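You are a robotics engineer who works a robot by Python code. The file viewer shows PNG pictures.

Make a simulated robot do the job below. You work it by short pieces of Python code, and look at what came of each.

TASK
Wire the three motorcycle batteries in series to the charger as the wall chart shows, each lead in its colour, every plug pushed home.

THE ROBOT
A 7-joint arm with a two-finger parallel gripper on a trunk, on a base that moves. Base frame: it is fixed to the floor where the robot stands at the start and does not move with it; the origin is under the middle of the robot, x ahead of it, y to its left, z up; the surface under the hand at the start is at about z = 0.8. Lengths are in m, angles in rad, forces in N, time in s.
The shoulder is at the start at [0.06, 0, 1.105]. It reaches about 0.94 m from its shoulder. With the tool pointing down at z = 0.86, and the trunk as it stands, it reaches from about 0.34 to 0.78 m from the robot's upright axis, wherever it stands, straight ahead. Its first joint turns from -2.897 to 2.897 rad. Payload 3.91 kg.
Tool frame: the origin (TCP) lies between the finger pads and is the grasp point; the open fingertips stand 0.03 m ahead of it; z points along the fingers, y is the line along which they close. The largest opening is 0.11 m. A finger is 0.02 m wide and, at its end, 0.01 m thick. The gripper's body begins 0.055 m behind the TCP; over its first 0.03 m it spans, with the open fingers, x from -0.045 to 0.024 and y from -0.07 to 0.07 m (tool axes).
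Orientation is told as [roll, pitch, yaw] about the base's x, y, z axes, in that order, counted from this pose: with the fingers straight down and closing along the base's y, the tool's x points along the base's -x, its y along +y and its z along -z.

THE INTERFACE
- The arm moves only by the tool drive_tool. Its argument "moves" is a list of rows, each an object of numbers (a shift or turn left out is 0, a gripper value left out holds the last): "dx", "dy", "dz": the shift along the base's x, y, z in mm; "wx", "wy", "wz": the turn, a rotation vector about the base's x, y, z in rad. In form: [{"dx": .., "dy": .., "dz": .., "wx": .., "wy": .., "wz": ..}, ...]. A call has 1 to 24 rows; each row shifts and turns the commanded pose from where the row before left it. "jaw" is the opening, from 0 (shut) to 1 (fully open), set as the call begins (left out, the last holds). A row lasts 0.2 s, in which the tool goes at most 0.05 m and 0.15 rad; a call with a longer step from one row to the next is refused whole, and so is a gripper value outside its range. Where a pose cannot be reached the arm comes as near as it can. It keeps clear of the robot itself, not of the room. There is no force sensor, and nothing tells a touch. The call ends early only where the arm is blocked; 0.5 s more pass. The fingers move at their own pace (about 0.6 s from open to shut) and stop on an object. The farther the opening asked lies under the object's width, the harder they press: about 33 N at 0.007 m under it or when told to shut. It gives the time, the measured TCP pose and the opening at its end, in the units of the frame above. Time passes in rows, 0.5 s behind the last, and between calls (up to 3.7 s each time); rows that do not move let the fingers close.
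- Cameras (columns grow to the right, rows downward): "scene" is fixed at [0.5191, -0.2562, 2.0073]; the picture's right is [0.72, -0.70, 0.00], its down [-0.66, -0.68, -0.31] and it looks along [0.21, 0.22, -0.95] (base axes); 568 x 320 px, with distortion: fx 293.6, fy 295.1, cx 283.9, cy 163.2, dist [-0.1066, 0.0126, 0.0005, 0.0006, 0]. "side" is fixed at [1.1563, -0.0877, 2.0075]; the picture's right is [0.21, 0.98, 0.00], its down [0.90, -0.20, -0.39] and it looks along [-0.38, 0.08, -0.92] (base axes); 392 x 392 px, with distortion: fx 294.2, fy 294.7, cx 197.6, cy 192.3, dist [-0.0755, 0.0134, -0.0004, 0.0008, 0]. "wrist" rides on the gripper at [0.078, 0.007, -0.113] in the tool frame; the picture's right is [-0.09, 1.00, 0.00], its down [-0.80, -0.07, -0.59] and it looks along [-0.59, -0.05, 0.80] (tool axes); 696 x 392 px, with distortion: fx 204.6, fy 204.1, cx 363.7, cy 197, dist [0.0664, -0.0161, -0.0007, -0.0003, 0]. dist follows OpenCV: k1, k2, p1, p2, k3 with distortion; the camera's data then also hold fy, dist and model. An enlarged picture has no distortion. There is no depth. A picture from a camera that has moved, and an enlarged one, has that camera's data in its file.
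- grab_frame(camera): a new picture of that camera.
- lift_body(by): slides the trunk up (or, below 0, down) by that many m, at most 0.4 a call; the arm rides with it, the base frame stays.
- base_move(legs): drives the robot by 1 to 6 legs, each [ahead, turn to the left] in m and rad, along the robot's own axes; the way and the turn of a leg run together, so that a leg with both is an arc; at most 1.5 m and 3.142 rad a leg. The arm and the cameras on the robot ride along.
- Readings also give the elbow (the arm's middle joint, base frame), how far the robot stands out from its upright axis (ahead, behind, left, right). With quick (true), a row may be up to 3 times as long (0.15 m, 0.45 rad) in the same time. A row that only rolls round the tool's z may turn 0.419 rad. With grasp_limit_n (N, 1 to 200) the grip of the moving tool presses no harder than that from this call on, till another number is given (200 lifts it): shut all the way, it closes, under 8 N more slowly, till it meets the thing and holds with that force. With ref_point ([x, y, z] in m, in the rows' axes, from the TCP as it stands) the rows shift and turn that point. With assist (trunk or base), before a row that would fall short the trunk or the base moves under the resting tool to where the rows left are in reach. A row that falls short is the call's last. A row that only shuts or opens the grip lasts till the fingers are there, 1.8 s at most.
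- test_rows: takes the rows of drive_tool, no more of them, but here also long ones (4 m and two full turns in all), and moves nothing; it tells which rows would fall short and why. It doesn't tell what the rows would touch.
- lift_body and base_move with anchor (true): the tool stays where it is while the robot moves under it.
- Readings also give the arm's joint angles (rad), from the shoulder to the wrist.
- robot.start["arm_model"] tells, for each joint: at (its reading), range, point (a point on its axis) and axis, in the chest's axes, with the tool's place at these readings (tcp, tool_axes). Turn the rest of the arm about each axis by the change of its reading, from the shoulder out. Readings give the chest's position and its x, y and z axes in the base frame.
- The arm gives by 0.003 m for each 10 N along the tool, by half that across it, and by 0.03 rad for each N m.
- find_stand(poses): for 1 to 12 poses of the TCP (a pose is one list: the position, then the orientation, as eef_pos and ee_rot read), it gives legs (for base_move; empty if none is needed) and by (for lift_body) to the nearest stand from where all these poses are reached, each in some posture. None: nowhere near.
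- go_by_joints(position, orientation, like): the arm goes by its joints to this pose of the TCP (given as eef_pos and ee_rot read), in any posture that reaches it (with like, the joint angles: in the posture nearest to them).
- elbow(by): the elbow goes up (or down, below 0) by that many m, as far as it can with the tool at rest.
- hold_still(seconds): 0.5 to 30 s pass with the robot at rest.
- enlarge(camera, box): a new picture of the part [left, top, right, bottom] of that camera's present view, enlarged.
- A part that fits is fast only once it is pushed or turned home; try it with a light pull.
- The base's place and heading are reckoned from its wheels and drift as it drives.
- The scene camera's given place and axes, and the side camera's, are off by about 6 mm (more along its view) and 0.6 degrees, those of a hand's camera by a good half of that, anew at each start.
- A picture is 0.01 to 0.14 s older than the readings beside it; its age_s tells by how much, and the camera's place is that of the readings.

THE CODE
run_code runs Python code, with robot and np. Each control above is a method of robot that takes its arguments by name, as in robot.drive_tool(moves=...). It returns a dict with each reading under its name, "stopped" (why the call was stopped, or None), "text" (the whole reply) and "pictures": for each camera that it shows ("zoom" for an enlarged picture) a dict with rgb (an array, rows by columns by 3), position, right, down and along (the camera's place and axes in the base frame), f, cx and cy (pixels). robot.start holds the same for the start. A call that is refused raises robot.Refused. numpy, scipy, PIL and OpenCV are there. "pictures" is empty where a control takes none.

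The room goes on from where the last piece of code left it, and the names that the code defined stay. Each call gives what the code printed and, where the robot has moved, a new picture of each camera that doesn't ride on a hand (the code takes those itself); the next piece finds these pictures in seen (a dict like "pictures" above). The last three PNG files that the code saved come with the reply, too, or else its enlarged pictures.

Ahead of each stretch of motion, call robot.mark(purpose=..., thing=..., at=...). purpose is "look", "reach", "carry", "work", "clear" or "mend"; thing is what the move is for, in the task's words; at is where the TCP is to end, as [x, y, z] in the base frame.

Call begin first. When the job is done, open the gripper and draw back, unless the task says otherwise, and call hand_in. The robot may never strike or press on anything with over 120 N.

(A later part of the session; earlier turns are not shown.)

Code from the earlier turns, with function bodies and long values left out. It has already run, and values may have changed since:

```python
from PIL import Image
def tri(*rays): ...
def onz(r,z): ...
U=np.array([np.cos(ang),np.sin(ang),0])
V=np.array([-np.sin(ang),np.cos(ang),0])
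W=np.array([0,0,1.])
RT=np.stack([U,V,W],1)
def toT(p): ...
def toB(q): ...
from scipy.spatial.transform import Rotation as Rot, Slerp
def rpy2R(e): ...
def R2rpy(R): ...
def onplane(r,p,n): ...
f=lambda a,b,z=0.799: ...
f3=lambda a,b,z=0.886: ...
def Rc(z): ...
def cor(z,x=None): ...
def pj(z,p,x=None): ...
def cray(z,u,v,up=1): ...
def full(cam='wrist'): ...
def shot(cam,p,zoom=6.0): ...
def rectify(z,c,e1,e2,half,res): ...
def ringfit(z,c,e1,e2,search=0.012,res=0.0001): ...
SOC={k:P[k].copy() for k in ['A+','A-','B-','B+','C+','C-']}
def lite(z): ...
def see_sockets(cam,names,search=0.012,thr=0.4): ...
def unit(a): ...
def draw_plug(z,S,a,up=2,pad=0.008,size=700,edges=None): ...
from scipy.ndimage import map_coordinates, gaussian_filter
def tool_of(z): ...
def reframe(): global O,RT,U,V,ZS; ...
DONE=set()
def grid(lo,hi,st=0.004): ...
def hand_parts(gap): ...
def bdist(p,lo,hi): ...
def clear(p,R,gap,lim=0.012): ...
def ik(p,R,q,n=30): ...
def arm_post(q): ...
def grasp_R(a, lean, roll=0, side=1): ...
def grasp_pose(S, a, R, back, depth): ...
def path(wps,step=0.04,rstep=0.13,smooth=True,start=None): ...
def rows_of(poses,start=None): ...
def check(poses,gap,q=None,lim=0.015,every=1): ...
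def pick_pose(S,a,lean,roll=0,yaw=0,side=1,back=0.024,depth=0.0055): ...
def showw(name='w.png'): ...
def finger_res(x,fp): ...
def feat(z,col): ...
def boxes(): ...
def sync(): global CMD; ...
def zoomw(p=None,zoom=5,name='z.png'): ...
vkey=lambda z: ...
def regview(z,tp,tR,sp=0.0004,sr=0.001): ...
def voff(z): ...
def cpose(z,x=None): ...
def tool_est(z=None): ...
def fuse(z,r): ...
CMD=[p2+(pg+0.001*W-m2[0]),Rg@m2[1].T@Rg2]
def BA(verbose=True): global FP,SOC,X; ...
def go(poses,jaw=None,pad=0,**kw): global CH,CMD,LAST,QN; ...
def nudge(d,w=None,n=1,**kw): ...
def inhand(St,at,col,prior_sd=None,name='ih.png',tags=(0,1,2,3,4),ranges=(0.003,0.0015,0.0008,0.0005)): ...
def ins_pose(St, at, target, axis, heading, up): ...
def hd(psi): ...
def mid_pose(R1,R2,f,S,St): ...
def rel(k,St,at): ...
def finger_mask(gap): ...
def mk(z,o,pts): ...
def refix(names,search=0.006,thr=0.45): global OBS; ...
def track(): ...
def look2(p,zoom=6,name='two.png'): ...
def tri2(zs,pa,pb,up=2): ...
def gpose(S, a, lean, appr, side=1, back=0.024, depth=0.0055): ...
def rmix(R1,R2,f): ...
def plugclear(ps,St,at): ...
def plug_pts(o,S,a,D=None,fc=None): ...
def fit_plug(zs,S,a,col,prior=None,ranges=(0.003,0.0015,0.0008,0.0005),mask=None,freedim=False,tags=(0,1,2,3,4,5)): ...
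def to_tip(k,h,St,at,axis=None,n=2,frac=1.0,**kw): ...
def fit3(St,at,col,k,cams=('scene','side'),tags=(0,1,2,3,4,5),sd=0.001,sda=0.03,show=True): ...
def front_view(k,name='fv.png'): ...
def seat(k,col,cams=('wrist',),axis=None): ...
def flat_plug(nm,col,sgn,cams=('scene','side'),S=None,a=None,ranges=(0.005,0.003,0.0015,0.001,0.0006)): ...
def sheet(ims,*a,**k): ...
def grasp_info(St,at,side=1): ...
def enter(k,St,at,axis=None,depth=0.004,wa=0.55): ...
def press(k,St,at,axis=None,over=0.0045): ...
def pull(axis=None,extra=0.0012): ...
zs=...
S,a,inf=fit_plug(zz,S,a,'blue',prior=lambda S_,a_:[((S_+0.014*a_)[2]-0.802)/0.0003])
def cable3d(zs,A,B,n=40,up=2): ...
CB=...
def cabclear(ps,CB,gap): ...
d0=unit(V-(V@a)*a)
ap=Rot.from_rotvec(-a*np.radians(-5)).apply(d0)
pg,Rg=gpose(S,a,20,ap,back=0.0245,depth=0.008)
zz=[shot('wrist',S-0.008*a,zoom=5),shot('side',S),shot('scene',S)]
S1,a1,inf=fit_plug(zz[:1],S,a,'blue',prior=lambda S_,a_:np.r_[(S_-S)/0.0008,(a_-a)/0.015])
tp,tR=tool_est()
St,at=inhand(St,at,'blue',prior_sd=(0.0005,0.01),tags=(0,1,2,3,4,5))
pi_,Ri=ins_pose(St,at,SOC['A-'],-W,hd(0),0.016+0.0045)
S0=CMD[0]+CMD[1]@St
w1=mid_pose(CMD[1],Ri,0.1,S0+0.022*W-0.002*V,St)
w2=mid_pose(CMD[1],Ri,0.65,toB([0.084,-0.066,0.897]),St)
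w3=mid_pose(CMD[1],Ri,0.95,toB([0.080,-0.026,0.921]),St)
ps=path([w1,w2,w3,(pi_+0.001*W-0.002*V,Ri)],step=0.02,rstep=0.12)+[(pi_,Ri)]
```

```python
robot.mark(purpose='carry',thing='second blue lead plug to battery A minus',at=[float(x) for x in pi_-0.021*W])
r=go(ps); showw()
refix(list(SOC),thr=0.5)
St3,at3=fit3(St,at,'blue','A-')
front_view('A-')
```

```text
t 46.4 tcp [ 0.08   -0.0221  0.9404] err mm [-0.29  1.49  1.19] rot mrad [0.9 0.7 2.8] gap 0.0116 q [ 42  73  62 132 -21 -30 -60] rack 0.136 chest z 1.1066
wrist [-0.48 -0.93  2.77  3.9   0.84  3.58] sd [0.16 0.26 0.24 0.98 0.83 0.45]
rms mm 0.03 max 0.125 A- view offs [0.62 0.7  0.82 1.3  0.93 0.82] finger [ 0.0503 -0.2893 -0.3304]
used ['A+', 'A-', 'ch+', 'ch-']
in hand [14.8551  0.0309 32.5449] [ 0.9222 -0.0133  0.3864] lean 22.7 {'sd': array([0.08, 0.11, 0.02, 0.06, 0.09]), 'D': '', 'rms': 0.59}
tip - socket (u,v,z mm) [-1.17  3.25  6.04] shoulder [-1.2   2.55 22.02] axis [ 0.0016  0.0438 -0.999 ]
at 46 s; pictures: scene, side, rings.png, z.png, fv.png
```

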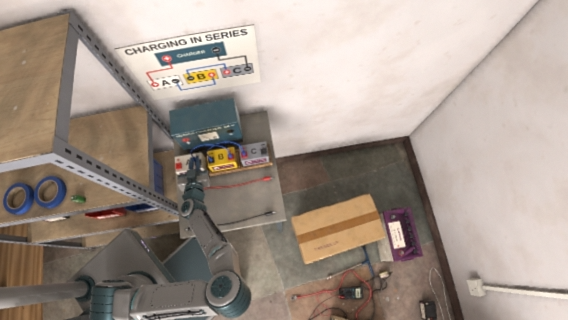

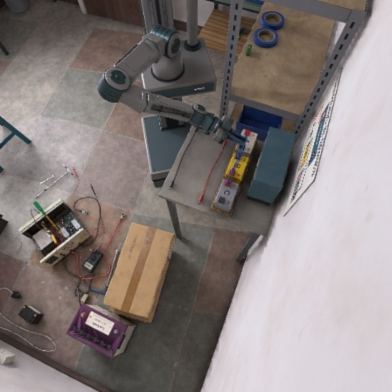

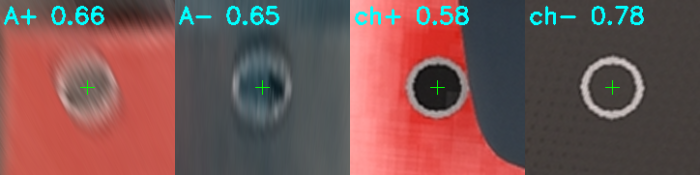

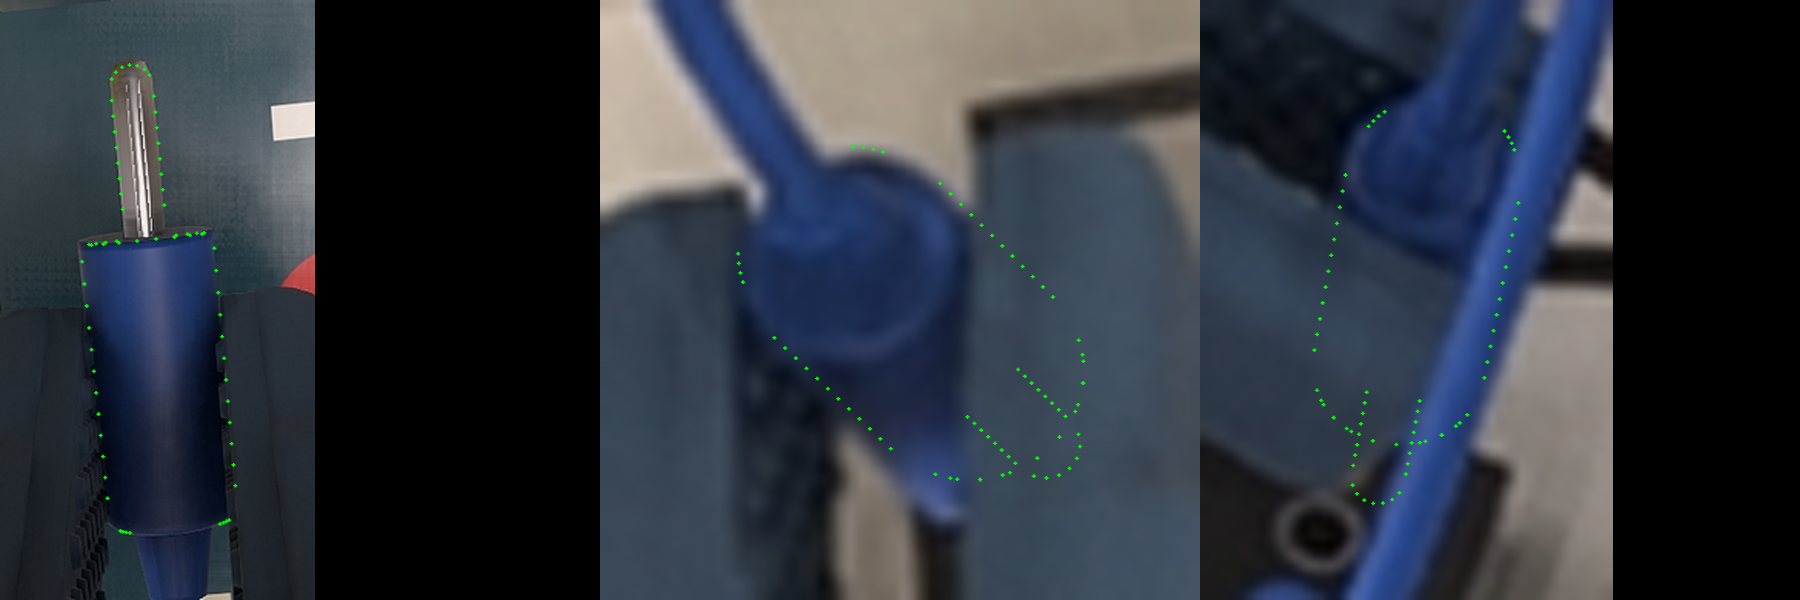

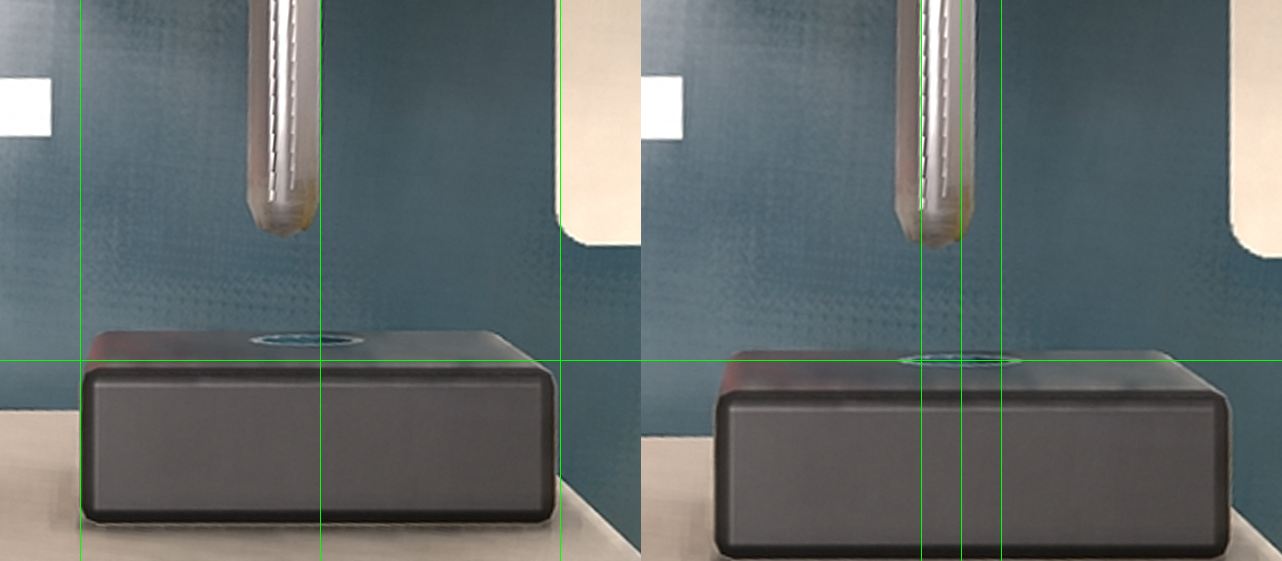

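```python
def edge_score(z,S,a,mask=None,tags=(0,1,2,3,4,5),G=None):
    o,_=cpose(z); pts,out,tag=plug_pts(o,S,a); px=pj(z,pts); n=pj(z,pts+1e-4*out)-px; n/=np.linalg.norm(n,axis=1)[:,None]
    ok=np.isin(tag,tags)&(px>2).all(1)&(px<np.array(z['rgb'].shape[1::-1])-3).all(1)
    if z['cam']!='wrist': ok&=(tag==0)|(tag==2)|(tag==3)
    gx=np.stack([map_coordinates(G[0][...,c],[px[:,1],px[:,0]],order=1,mode='nearest') for c in range(3)],1)
    gy=np.stack([map_coordinates(G[1][...,c],[px[:,1],px[:,0]],order=1,mode='nearest') for c in range(3)],1)
    g=np.linalg.norm(gx*n[:,:1]+gy*n[:,1:],axis=1)
    if mask is not None: ok&=mask
    return (np.sqrt(g+0.002)*ok).sum()
def grads(z,s):
    im=np.log(z['rgb'].astype(np.float32)+12); return [gaussian_filter(im,(s,s,0),order=(0,1,0))*s,gaussian_filter(im,(s,s,0),order=(1,0,0))*s]
def fit4(St,at,k,cams=('scene','side'),tags=(0,1,2,3,4,5),tilts=(-5,-2.5,0,2.5),size=600,gap=None):
    from scipy.optimize import minimize
    tp,tR=tool_est(); S=tp+tR@St; a=tR@at
    zs=[shot('wrist',S-0.006*a,zoom=5)]+[shot(c,S) for c in cams]; fm=finger_mask(gap or LAST['finger_gap'])
    mk=[fm(z,cpose(z)[0],plug_pts(cpose(z)[0],S,a)[0]) for z in zs]
    GG=[[grads(z,s if z['cam']=='wrist' else max(1,s/1.6)) for z in zs] for s in(3,1.5,0.9)]
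    b2=tR[:,1]; b1=np.cross(b2,a); res=[]
    def un(x): 
        a_=unit(a+x[3]*b1/20+x[4]*b2/40); return S-0.016*a+(x[0]*a+x[1]*b1+x[2]*b2)/1000+0.016*a_,a_
    for t in tilts:
        x=np.array([0,0,0,-np.radians(t)*20*np.sign((tR.T@b1)@unit(np.array([0,0,1.])-at[2]*at))*-1,0.])
        for G in GG:
            f=lambda x:-sum(edge_score(z,*un(x),mask=m,tags=tags,G=g)*(1 if z['cam']=='wrist' else 0.7) for z,m,g in zip(zs,mk,G))+0.02*(x**2).sum()
            s=minimize(f,x,method='Nelder-Mead',options=dict(initial_simplex=np.r_[[x],x+0.3*np.eye(5)],xatol=0.02,fatol=0.003,maxfev=250)); x=s.x
        S3,a3=un(x); res.append((s.fun,S3,a3)); print(t,round(s.fun,2),np.round(tR.T@(S3-tp)*1000,2),'lean',round(np.degrees(np.arcsin((tR.T@a3)[2])),1),'tip',np.round(RT.T@(S3+0.016*a3-SOC[k])*1000,2))
    _,S3,a3=min(res,key=lambda r:r[0]); St3,at3=tR.T@(S3-tp),tR.T@a3; rel(k,St3,at3)
    sheet([draw_plug(z,S3,a3,pad=0.008,size=size) for z in zs],'z.png',3); return St3,at3
St4,at4=fit4(St,at,'A-',size=750)
tp,tR=tool_est(); z=zoomw(tp+tR@(St-0.005*at),zoom=6,name='zz.png')
```

```text
-5 -34.26 [16.06 -0.01 30.84] lean 18.6 tip [-1.31  0.09  5.49]
-2.5 -34.25 [16.06  0.   30.8 ] lean 18.6 tip [-1.3   0.04  5.5 ]
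0 -33.16 [14.79  0.   32.82] lean 23.1 tip [-1.13  3.64  6.01]
2.5 -33.17 [14.8   0.01 32.8 ] lean 23.1 tip [-1.12  3.61  6.01]
tip - socket (u,v,z mm) [-1.31  0.09  5.49] shoulder [-1.16  0.53 21.48] axis [-0.009  -0.0275 -0.9996]
at 46 s; pictures: zz.png
```

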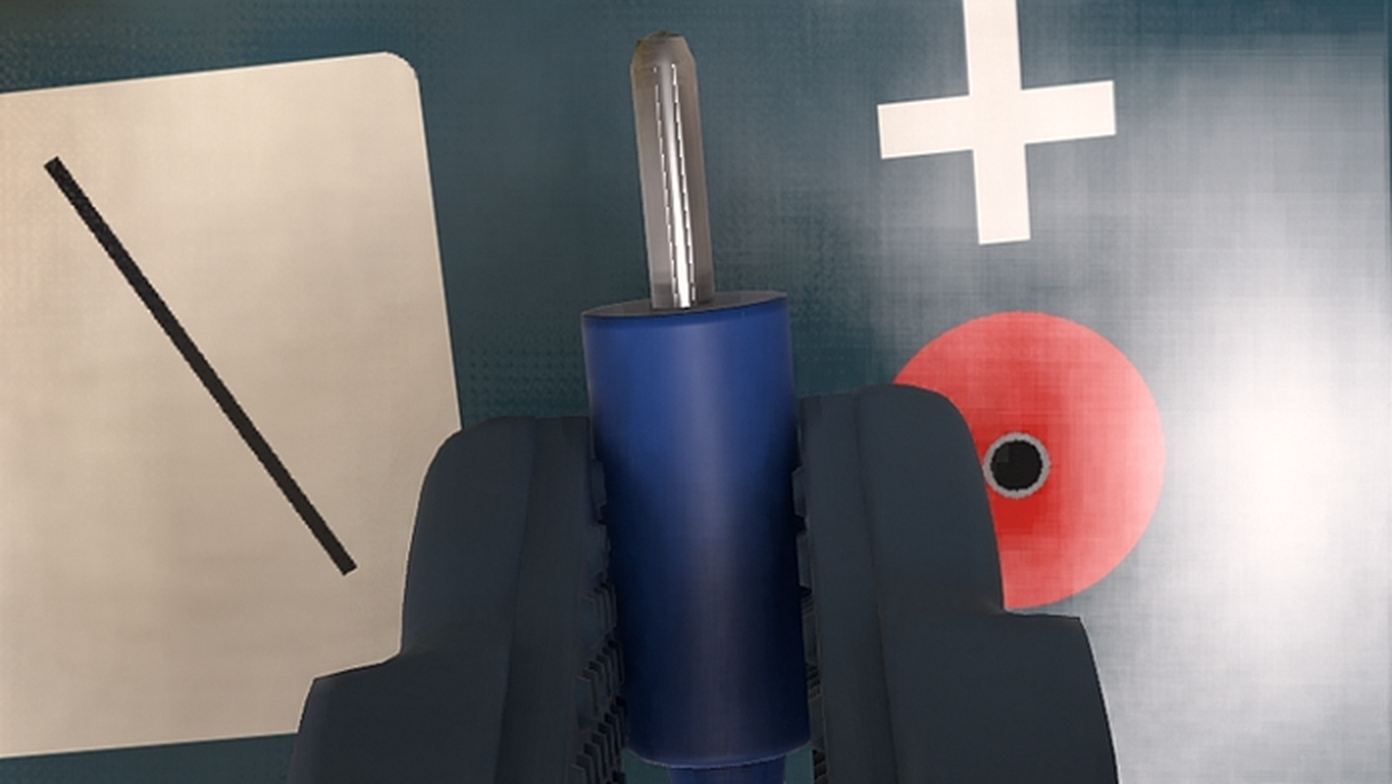

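View /workdir/runs/start0/z.png

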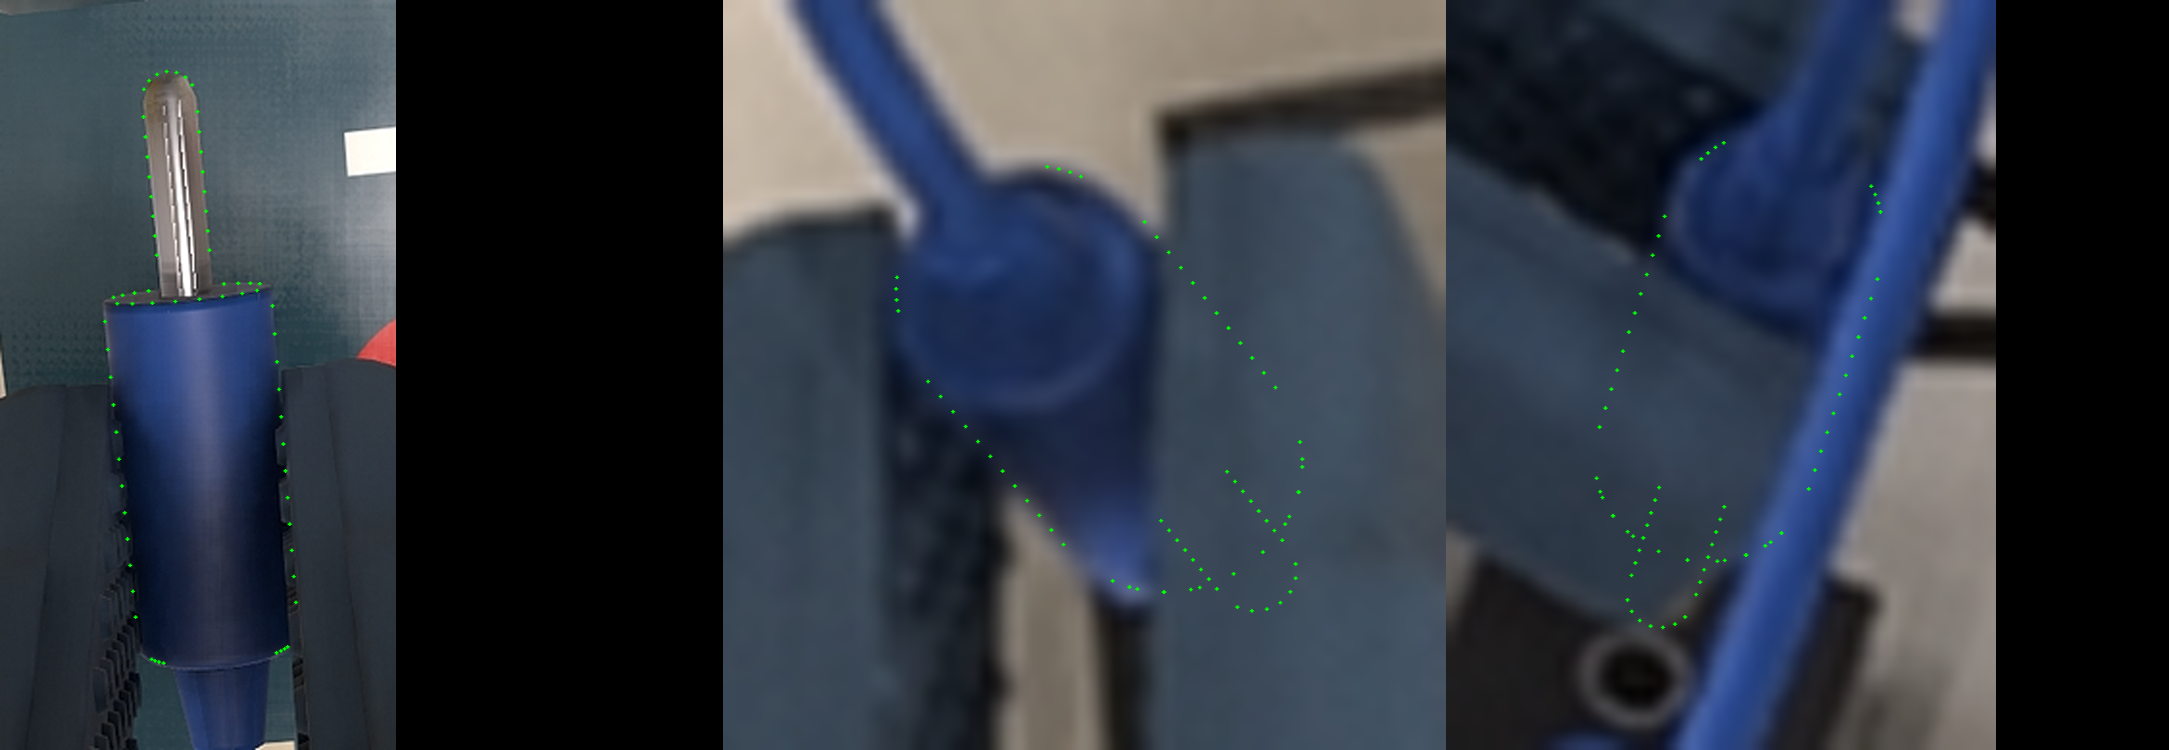

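```python
St,at=St4,at4
robot.mark(purpose='work',thing='second blue lead plug into battery A minus',at=[float(x) for x in CMD[0]-0.022*W])
r=enter('A-',St,at,depth=0.0045,wa=0.75)
refix(['ch+','ch-'],thr=0.55)
St3,at3=fit4(St,at,'A-',tags=(0,2,3,5),tilts=(-1.5,0))
front_view('A-')
```

```text
actual [-1.3061  0.088   5.4892] commanded [-0.2212 -0.7313  4.2615]
t 47.5 tcp [ 0.0796 -0.0235  0.9308] err mm [-1.26  1.18  1.06] rot mrad [-2.8 -2.8  2.8] gap 0.0116 q [ 42  76  61 132 -24 -31 -61] rack 0.136 chest z 1.1066
wrist [-0.48 -0.94  2.75  3.88  0.82  3.56] sd [0.16 0.26 0.23 0.98 0.83 0.44]
rms mm 0.03 max 0.125 A- view offs [0.65 0.72 0.8  1.32 0.94 0.81] finger [ 0.057  -0.2868 -0.3228]
used ['ch-']
-1.5 -25.23 [16.34  0.03 30.25] lean 18.5 tip [-0.04 -0.4  -3.44]
0 -25.21 [16.36  0.03 30.2 ] lean 18.4 tip [-0.01 -0.5  -3.44]
tip - socket (u,v,z mm) [-0.04 -0.4  -3.44] shoulder [-0.15 -0.32 12.56] axis [ 0.0066 -0.0051 -1.    ]
at 48 s; pictures: scene, side, rings.png, z.png, fv.png
```

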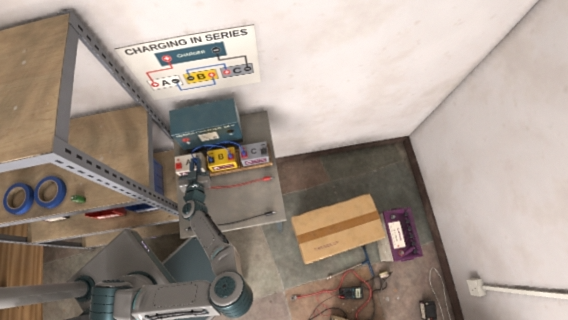

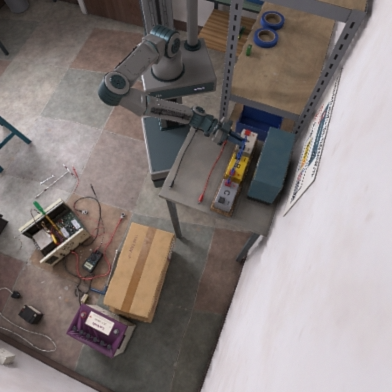

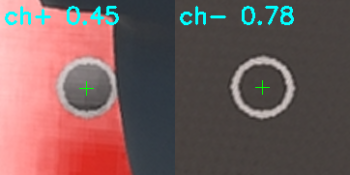

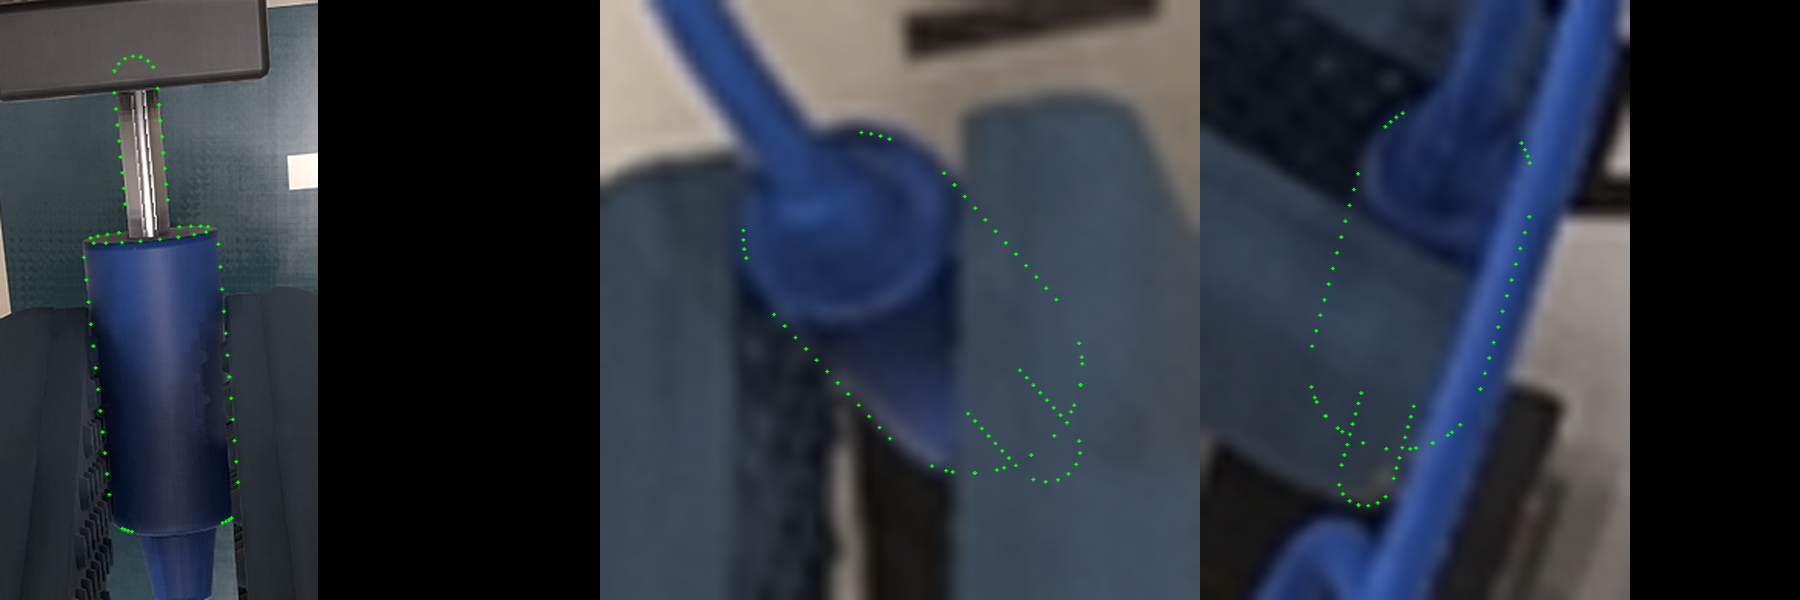

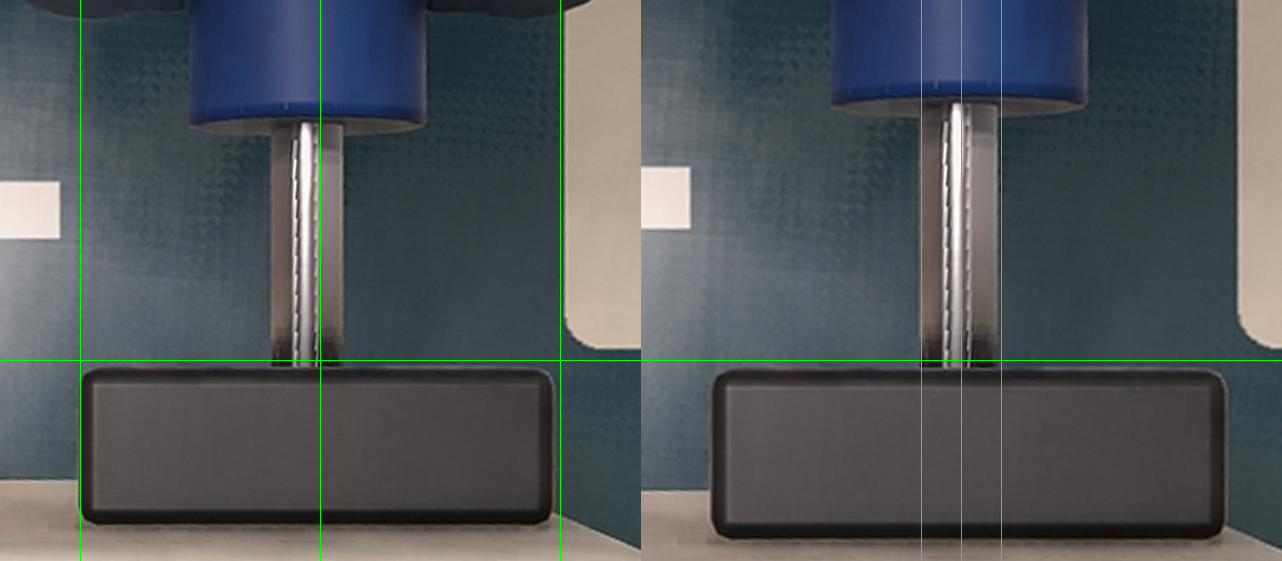

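```python
r=press('A-',St,at,over=0.0052)
refix(['ch-'],thr=0.55); rel('A-',St,at); front_view('A-','fv1.png')
tp,tR=tool_est()
if abs((tp+tR@St-SOC['A-'])[2])<0.0006:
    r=pull(extra=0.0007); refix(['ch-'],thr=0.55); rel('A-',St,at); front_view('A-','fv2.png'); track()
    a_,b_=[np.array(Image.open(f))[:,641:] for f in('fv1.png','fv2.png')]; sheet([a_,b_],'fv.png',2)
    zs=look2(toB([0.15,-0.03,0.9]),zoom=4.5)
```

```text
t 48.8 tcp [ 0.0798 -0.0243  0.9177] err mm [-1.05  0.39  4.97] rot mrad [ 7.3 -3.6  4.9] gap 0.0116 q [ 42  78  60 131 -27 -32 -61] rack 0.136 chest z 1.1075
wrist [-0.48 -0.94  2.74  3.88  0.81  3.57] sd [0.16 0.26 0.23 0.98 0.83 0.44]
rms mm 0.03 max 0.125 A- view offs [0.65 0.72 0.8  1.31 0.94 0.81] finger [ 0.0581 -0.2864 -0.3223]
used ['ch-']
tip - socket (u,v,z mm) [ -0.17   0.07 -16.48] shoulder [-0.23 -0.03 -0.48] axis [ 0.0037  0.0064 -1.    ]
give mm 4.86
t 49.4 tcp [ 0.0806 -0.0242  0.9177] err mm [-0.28  0.47 -0.58] rot mrad [-1.5  0.3  3.6] gap 0.0116 q [ 42  78  60 131 -26 -32 -61] rack 0.136 chest z 1.1061
wrist [-0.48 -0.93  2.78  3.92  0.87  3.54] sd [0.16 0.26 0.23 0.98 0.83 0.44]
rms mm 0.03 max 0.125 ch+ view offs [0.62 0.72 0.82 1.3  0.94 0.82] finger [ 0.0455 -0.2911 -0.3345]
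used ['ch-']
tip - socket (u,v,z mm) [ -0.11  -0.02 -16.25] shoulder [-0.11  0.01 -0.25] axis [ 0.0004 -0.0019 -1.    ]
43.3 est-cmd [-0.08  1.35  0.45] [3.2 2.1 1.9]  cam/eef/fk - est [array([ 0.2,  0.3, -0.6]), array([-0.4, -0.4,  0.2]), array([0.2, 0.1, 0.3])]
44.1 est-cmd [-0.04  1.25  0.38] [3.2 2.1 1.2]  cam/eef/fk - est [array([ 0.1,  0.3, -0.6]), array([-0.4, -0.4,  0.2]), array([0.2, 0.1, 0.3])]
46.4 est-cmd [-0.99  0.78  1.18] [0.9 0.4 3.2]  cam/eef/fk - est [array([ 1.5,  1.1, -0.6]), array([0.6, 1.1, 0.2]), array([0.1, 0.1, 0.3])]
47.5 est-cmd [-0.92  0.99  1.17] [-2.6 -2.7  2.2]  cam/eef/fk - est [array([-0.3,  0.1, -0.2]), array([-0.9,  0.8, -0.3]), array([ 0.1, -0.2,  0.1])]
48.8 est-cmd [-0.99  0.39  4.84] [ 7.1 -3.5  4.8]  cam/eef/fk - est [array([-0.6, -0.6, -0.9]), array([ 0.8, -0.4,  0. ]), array([-0.3,  0.8,  1. ])]
49.4 est-cmd [-0.81  0.65 -0.28] [-1.2 -0.2  4.4]  cam/eef/fk - est [array([ 1. ,  0.2, -0.4]), array([ 0.8, -0.3, -0.2]), array([ 0. , -0.3, -0.3])]
at 49 s; pictures: scene, side, fv.png, a.png, b.png
```

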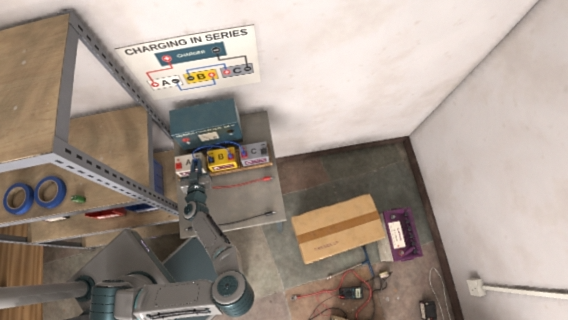

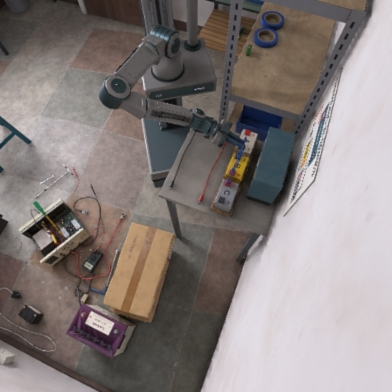

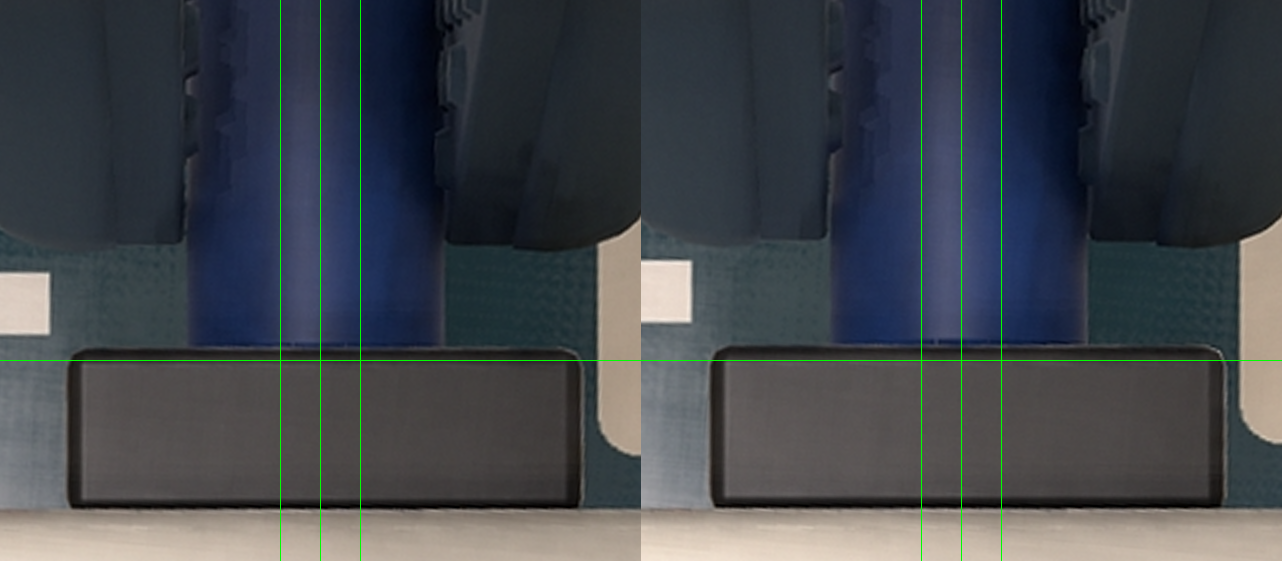

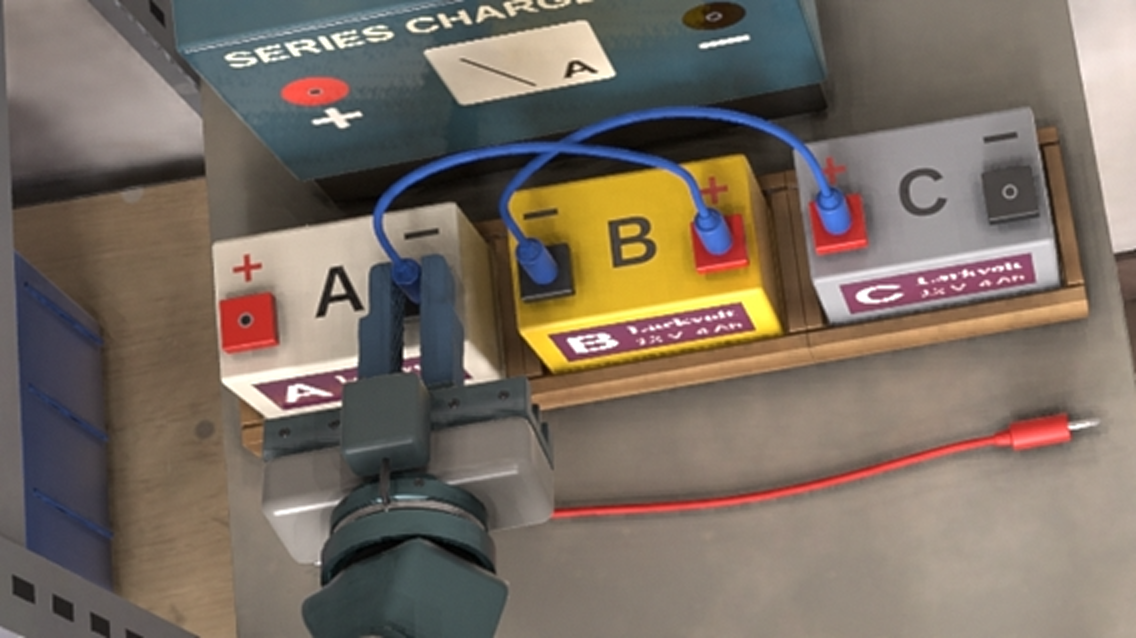

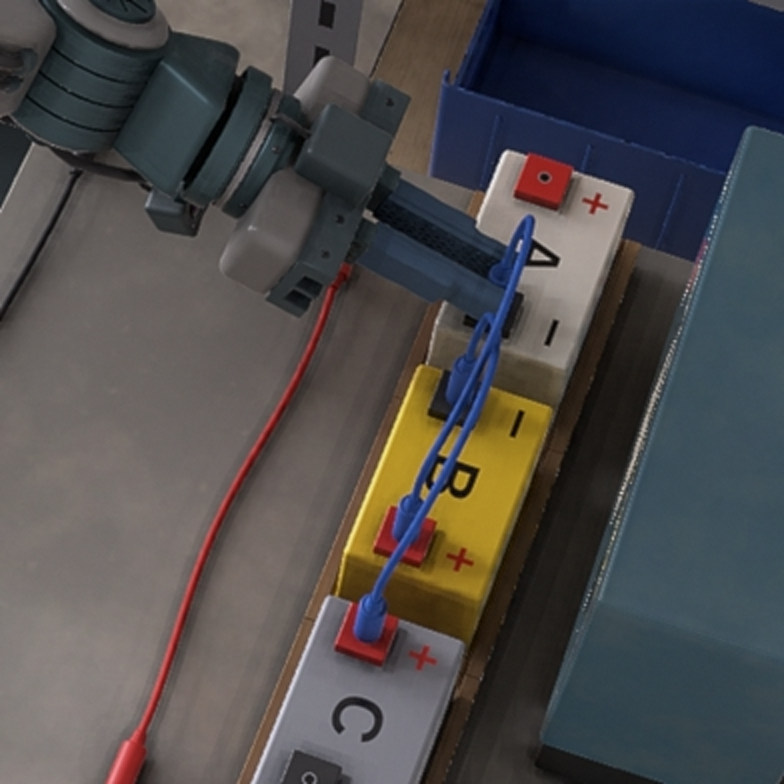

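```python
DONE.add('A-')
UC=unit((SOC['ch-']-SOC['ch+'])*[1,1,0]); VC=np.cross(W,UC); print('charger axis',RT.T@VC)
# the blue arches, for clearance
A1=cable3d(zs,[(528,238),(507,215),(515,180),(555,148),(620,118),(690,110),(760,122),(805,155),(828,190)],[(468,360),(478,328),(490,318),(495,345),(475,410),(440,480),(405,545),(380,585),(373,600)])
A2=cable3d(zs,[(402,260),(380,232),(385,195),(430,163),(500,148),(580,150),(660,165),(695,190),(707,212)],[(508,255),(518,225),(528,217),(527,245),(505,310),(470,385),(435,450),(415,485),(410,500)])
print(np.round([toT(p) for p in A1[::5]],3)); print(np.round([toT(p) for p in A2[::5]],3))
def arch(u0,u1,h=0.094,n=60):
    t=np.linspace(0,np.pi,n); return np.array([toB([(u0+u1)/2-(u1-u0)/2*np.cos(x)*(1+0.12*np.sin(x)**2),0,0.93+h*np.sin(x)**0.95]) for x in t])
ARCH=np.r_[arch(0.08,0.215),arch(0.135,0.27)]
z=shot('scene',toB([0.16,-0.045,0.9]),5)
tip=onz(cray(z,253,555,up=2),0.8064); rear=onz(cray(z,352,527,up=2),0.8064); print(toT(tip),toT(rear))
a=unit(tip-rear); S=tip-0.016*a
pg,Rg=gpose(S,a,8,-W,side=-1,back=0.0255,depth=0.0055)
c=(CMD[0]-0.001*W,CMD[1])
w1=(c[0]-0.03*V+0.008*W,c[1]); w2=(toB([0.072,-0.095,0.92]),rmix(c[1],Rg,0.55)); w3=(pg-0.06*Rg[:,2],rmix(c[1],Rg,0.96))
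ps=path([w1,w2,w3,(pg-0.03*Rg[:,2],Rg)],step=0.025,rstep=0.14,start=c); q=check(ps,0.022,lim=0.035); cabclear(ps,ARCH,0.022)
print(robot.test_rows(moves=rows_of(ps))['text'])
St_,at_=Rg.T@(S-pg),Rg.T@a
pi_,Ri=ins_pose(St_,at_,SOC['ch+'],VC,-W+0.15*(-U),0.016+0.005)
x1=mid_pose(Rg,Ri,0.03,S+0.025*W,St_); x2=mid_pose(Rg,Ri,0.6,toB([0.03,-0.068,0.915]),St_); x3=mid_pose(Rg,Ri,0.95,toB([0.036,-0.02,0.952]),St_); x4=mid_pose(Rg,Ri,1,toB([0.046,0.04,0.948]),St_)
ps2=path([x1,x2,x3,x4,(pi_,Ri)],step=0.025,rstep=0.13,start=(pg,Rg)); check(ps2,0.012,q=q,lim=0.035); cabclear(ps2,ARCH,0.012)
```

```text
charger axis [-0.0274  0.9996  0.    ]
[[0.138 0.001 0.933]
 [0.139 0.004 0.97 ]
 [0.159 0.01  0.994]
 [0.182 0.014 1.008]
 [0.205 0.016 1.009]
 [0.227 0.014 1.009]
 [0.244 0.012 0.999]
 [0.258 0.009 0.983]
 [0.267 0.004 0.958]]
[[ 0.083 -0.001  0.939]
 [ 0.089  0.004  0.981]
 [ 0.11   0.008  1.008]
 [ 0.132  0.011  1.012]
 [ 0.15   0.013  1.006]
 [ 0.171  0.011  1.001]
 [ 0.187  0.009  0.99 ]
 [ 0.203  0.006  0.98 ]
 [ 0.215  0.002  0.959]]
[-0.0042 -0.0941  0.8064] [ 0.0385 -0.0894  0.8064]
0 [ 0.081 -0.038  0.921] [ 44  77  60 133 -27 -31 -61] rack 0.137 {'fingers/A': np.float64(18.3), 'fingers/B': np.float64(24.1), 'fingers/A-': np.float64(8.9), 'fingers/plugA-': np.float64(3.6), 'fingers/B-': np.float64(23.0), 'fingers/plugB-': np.float64(26.6)}
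1 [ 0.081 -0.058  0.925] [ 48  75  60 135 -29 -28 -61] rack 0.141 {'fingers/A': np.float64(23.0), 'fingers/B': np.float64(28.3), 'fingers/A-': np.float64(24.1), 'fingers/plugA-': np.float64(19.7), 'fingers/B-': np.float64(32.3), 'fingers/plugB-': np.float64(33.5)}
2 [ 0.081 -0.067  0.925] [ 49  73  60 134 -31 -20 -61] rack 0.152 {'fingers/A': np.float64(26.3), 'fingers/B': np.float64(31.8), 'fingers/A-': np.float64(31.6), 'fingers/plugA-': np.float64(27.3)}
3 [ 0.08  -0.075  0.925] [ 50  70  61 133 -34 -13 -62] rack 0.16 {'fingers/A': np.float64(30.2), 'fingers/plugA-': np.float64(33.2)}
4 [ 0.079 -0.081  0.924] [ 50  69  63 131 -36  -5 -63] rack 0.167 {'fingers/A': np.float64(34.2)}
5 [ 0.078 -0.087  0.924] [ 50  67  64 130 -39   2 -65] rack 0.172 {}
6 [ 0.076 -0.091  0.923] [ 49  66  65 128 -40   9 -67] rack 0.175 {}
7 [ 0.075 -0.094  0.922] [ 48  65  66 126 -42  15 -69] rack 0.176 {}
8 [ 0.073 -0.095  0.921] [ 46  63  66 125 -43  21 -71] rack 0.176 {}
9 [ 0.07  -0.095  0.919] [ 43  62  66 123 -44  27 -73] rack 0.174 {}
10 [ 0.066 -0.094  0.917] [ 40  60  66 122 -46  31 -75] rack 0.168 {}
11 [ 0.06  -0.093  0.913] [ 36  59  65 120 -47  35 -76] rack 0.159 {}
12 [ 0.053 -0.091  0.908] [ 32  58  64 119 -49  39 -78] rack 0.148 {}
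13 [ 0.046 -0.09   0.902] [ 28  57  62 119 -52  42 -79] rack 0.135 {}
14 [ 0.041 -0.089  0.894] [ 23  56  60 118 -54  46 -80] rack 0.122 {'rail/plugA-': np.float64(28.7)}
15 [ 0.037 -0.09   0.873] [ 19  57  57 117 -58  46 -79] rack 0.113 {'rail/plugA-': np.float64(25.6), 'housing/plugA-': np.float64(23.9)}
16 [ 0.036 -0.09   0.862] [ 18  58  55 117 -59  46 -79] rack 0.11 {'rail/A': np.float64(29.6), 'rail/A+': np.float64(34.6), 'rail/A-': np.float64(27.9), 'rail/plugA-': np.float64(25.3), 'housing/plugA-': np.float64(21.7), 'fingers/table': np.float64(30.6), 'fingers/tray': np.float64(34.1)}
cable ['fin15', 'fin28', 'fin35', 'fin42', 'fin46', 'fin51', 'fin55', 'fin60', 'fin64', 'rai67', 'rai58', 'rai52', 'rai48', 'rai41', 'hou34', 'hou30', 'hou29']
every row is in reach
0 [ 0.031 -0.091  0.845] [ 16  59  53 117 -61  44 -76] rack 0.106 {'rail/A': np.float64(13.6), 'rail/A+': np.float64(24.8), 'rail/A-': np.float64(22.5), 'rail/plugA-': np.float64(27.8), 'housing/A': np.float64(34.7), 'housing/A-': np.float64(30.6), 'housing/plugA-': np.float64(23.1), 'fingers/table': np.float64(14.0)}
1 [ 0.032 -0.091  0.865] [ 18  57  55 118 -58  44 -73] rack 0.108 {'rail/A': np.float64(32.9), 'rail/A-': np.float64(31.7), 'rail/plugA-': np.float64(28.0), 'housing/plugA-': np.float64(26.1), 'fingers/table': np.float64(33.8)}
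2 [ 0.033 -0.091  0.879] [ 19  55  56 118 -55  44 -69] rack 0.11 {'rail/plugA-': np.float64(30.6), 'housing/plugA-': np.float64(32.6)}
3 [ 0.035 -0.09   0.892] [ 19  53  56 118 -52  44 -64] rack 0.113 {'rail/plugA-': np.float64(32.4)}
4 [ 0.038 -0.089  0.902] [ 20  51  56 118 -49  44 -59] rack 0.117 {}
5 [ 0.04  -0.088  0.912] [ 20  50  56 118 -46  44 -55] rack 0.12 {}
6 [ 0.042 -0.086  0.921] [ 21  48  56 117 -43  43 -50] rack 0.122 {}
7 [ 0.044 -0.085  0.93 ] [ 21  46  56 117 -41  43 -45] rack 0.124 {}
8 [ 0.045 -0.083  0.939] [ 21  45  55 117 -38  42 -40] rack 0.125 {}
9 [ 0.045 -0.079  0.949] [ 20  43  55 117 -35  42 -35] rack 0.124 {}
10 [ 0.044 -0.072  0.959] [ 19  41  55 116 -33  42 -29] rack 0.123 {}
11 [ 0.043 -0.062  0.969] [ 18  40  54 115 -30  42 -23] rack 0.122 {}
12 [ 0.042 -0.05   0.975] [ 15  39  52 113 -28  42 -17] rack 0.12 {}
13 [ 0.042 -0.034  0.977] [ 12  39  50 111 -27  42 -12] rack 0.119 {'fingers/plugA-': np.float64(26.0)}
14 [ 0.045 -0.01   0.976] [  9  41  48 106 -27  43  -9] rack 0.122 {'fingers/plugA-': np.float64(18.3)}
15 [0.049 0.013 0.974] [  6  43  47 102 -27  45  -7] rack 0.125 {'fingers/plugA-': np.float64(13.5)}
16 [0.054 0.035 0.968] [  3  46  46  97 -28  47  -7] rack 0.131 {'box/charger': np.float64(30.5), 'fingers/charger': np.float64(34.1), 'fingers/plugA-': np.float64(23.9)}
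17 [0.057 0.045 0.963] [  2  48  45  95 -28  47  -7] rack 0.133 {'rail/charger': np.float64(24.8), 'box/charger': np.float64(23.5), 'fingers/charger': np.float64(25.0), 'fingers/plugA-': np.float64(31.4)}
cable ['hou31', 'hou33', 'hou37', 'hou39', 'hou40', 'rai38', 'rai35', 'rai33', 'rai33', 'rai34', 'rai33', 'rai31', 'rai27', 'rai20', 'rai11', 'rai4', 'rai6', 'hou9']
at 49 s; pictures: scene, side, 411_zoom.png
```

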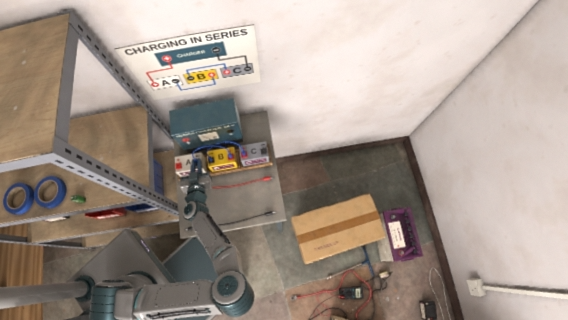

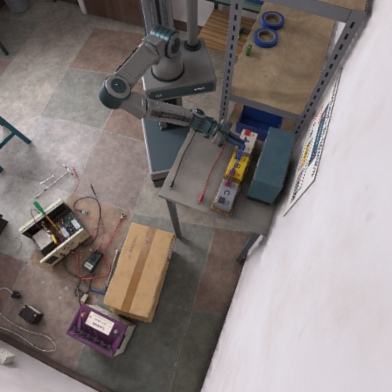

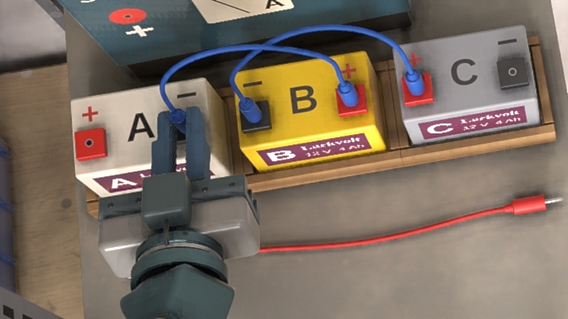

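```python
from scipy.interpolate import splprep, splev
def dense(C,n=120):
    C=C[np.r_[True,np.linalg.norm(np.diff(C,axis=0),axis=1)>1e-5]]; tck,_=splprep(C.T,s=len(C)*2e-6); return np.array(splev(np.linspace(0,1,n),tck)).T
ARCH=np.r_[dense(A1),dense(A2)]
robot.mark(purpose='clear',thing='second blue lead plug in battery A minus',at=[float(x) for x in w1[0]])
r=go([c],jaw=0.21)
robot.mark(purpose='reach',thing='left plug of the red lead',at=[float(x) for x in pg])
ps=path([w1,w2,w3,(pg-0.025*Rg[:,2],Rg)],step=0.025,rstep=0.14)
r=go(ps); showw()
refix(['A+','ch+'],thr=0.6)
S,a=flat_plug('red L','red',-1,cams=('wrist',),S=S,a=a)
```

```text
t 50.5 tcp [ 0.0817 -0.0231  0.9177] err mm [0.89 1.6  0.4 ] rot mrad [-4.   0.1  4.4] gap 0.0227 q [ 42  77  60 131 -26 -31 -61] rack 0.137 chest z 1.1063
t 54.4 tcp [ 0.0344 -0.0899  0.8569] err mm [-0.45 -0.14  0.09] rot mrad [ 1.5 -2.   5.3] gap 0.0227 q [ 17  58  54 117 -60  45 -79] rack 0.108 chest z 1.1063
wrist [-0.48 -0.93  2.78  3.92  0.87  3.54] sd [0.16 0.26 0.23 0.98 0.83 0.44]
rms mm 0.03 max 0.125 ch+ view offs [0.62 0.72 0.82 1.3  0.94 0.82] finger [ 0.0455 -0.2911 -0.3345]
used []
red L [ 0.0113 -0.0923  0.807 ] [-0.9957 -0.0922  0.0029] {'sd': array([0.09, 0.06, 0.14, 0.04, 0.05]), 'D': '', 'rms': 0.71}
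at 54 s; pictures: scene, side, w.png, rings.png, z.png
```

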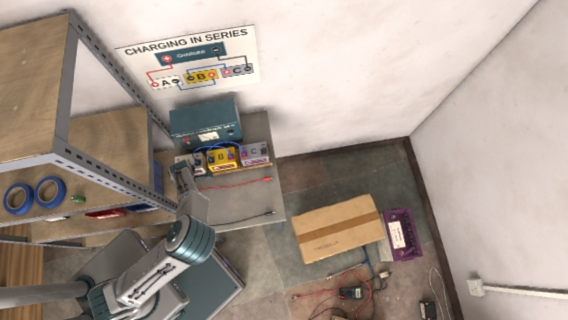

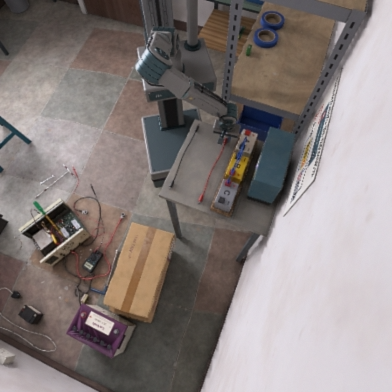

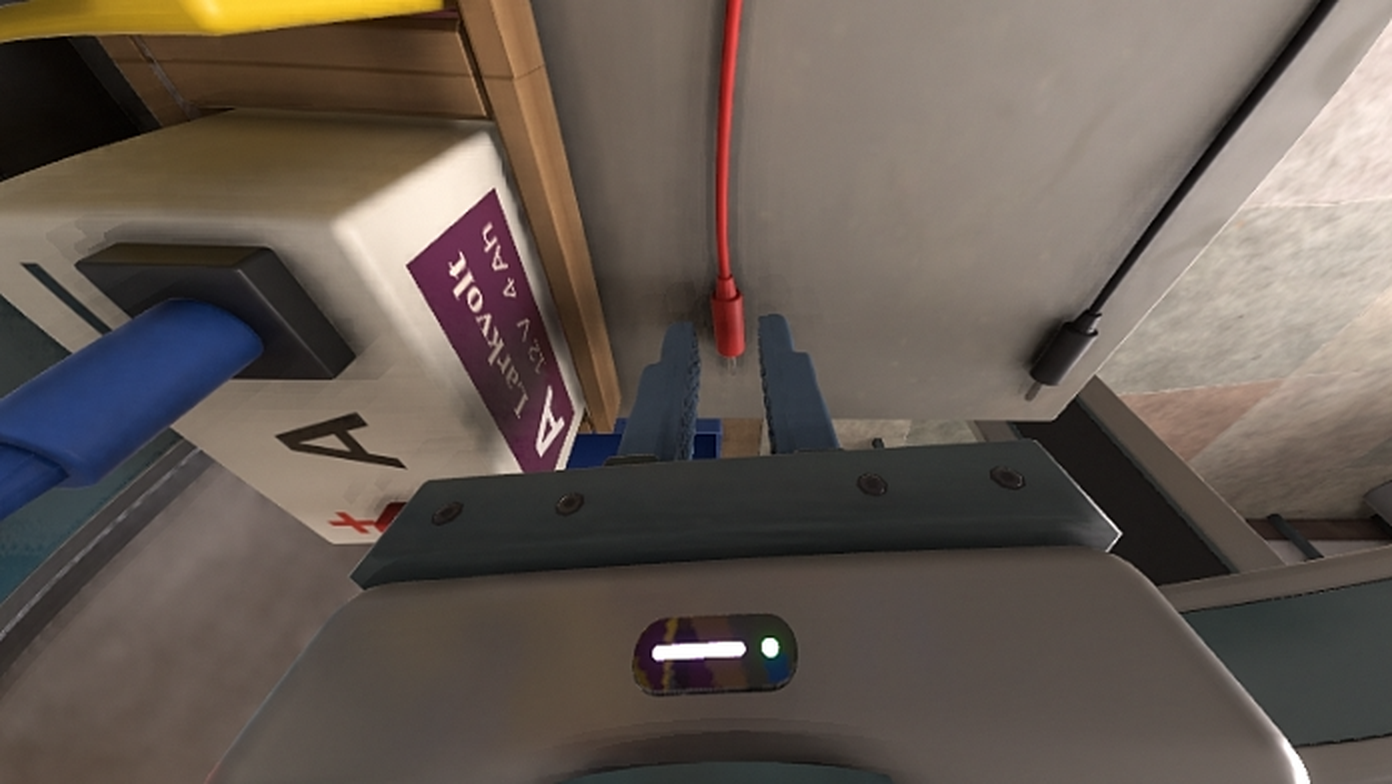

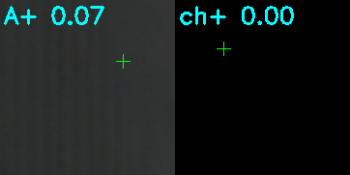

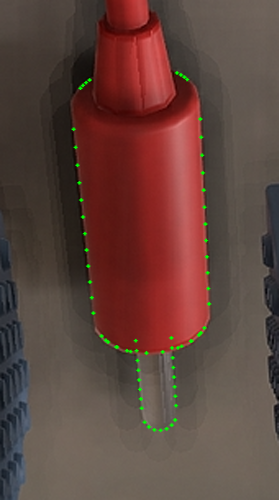

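```python
S=S.copy(); S[2]=0.8065; a=unit(a*[1,1,0])
pg,Rg=gpose(S,a,8,-W,side=-1,back=0.0255,depth=0.0056)
r=go(path([(pg-0.003*Rg[:,2],Rg)],step=0.012)+[(pg,Rg)])
r=go([],jaw=0,pad=2)
tp,tR=tool_est(); St,at=tR.T@(S-tp),tR.T@a; print(St*1000,at); St[1]=0; at[1]=0; at=unit(at)
St1,at1=inhand(St,at,'red',prior_sd=(0.0005,0.003)); grasp_info(St1,at1,-1)
St2,at2=fit4(St1,at1,'ch+',cams=('side',),tilts=(-2,0,2))
```

```text
t 55.3 tcp [ 0.032  -0.0909  0.8322] err mm [ 0.97 -0.39  0.19] rot mrad [-2.  -1.5  4.4] gap 0.0227 q [ 15  60  51 117 -62  42 -76] rack 0.106 chest z 1.1063
t 56.1 tcp [ 0.0322 -0.0904  0.8323] err mm [1.2  0.08 0.34] rot mrad [-1.5 -1.9  3.9] gap 0.0116 q [ 15  60  51 117 -62  42 -76] rack 0.107 chest z 1.1063
[-17.2225  -0.155   28.4748] [-0.9905 -0.0039  0.1374]
in hand [-16.3233   0.0089  27.0849] [-0.9907 -0.0071  0.1362] lean 7.8 {'sd': array([0.13, 0.09, 0.18, 0.05, 0.05]), 'D': '', 'rms': 0.47}
back 25.7 depth 6.5 y 0.1
-2 -18.98 [-16.02   0.05  26.96] lean 8.2 tip [ -55.17 -179.06 -129.96]
0 -19.04 [-16.18   0.02  27.2 ] lean 8.0 tip [ -55.35 -179.08 -130.13]
2 -19.03 [-16.16   0.02  27.18] lean 8.0 tip [ -55.33 -179.08 -130.11]
tip - socket (u,v,z mm) [ -55.35 -179.08 -130.13] shoulder [ -39.42 -177.63 -130.1 ] axis [-0.9959 -0.0904 -0.0021]
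at 56 s; pictures: scene, side, ih.png, z.png
```

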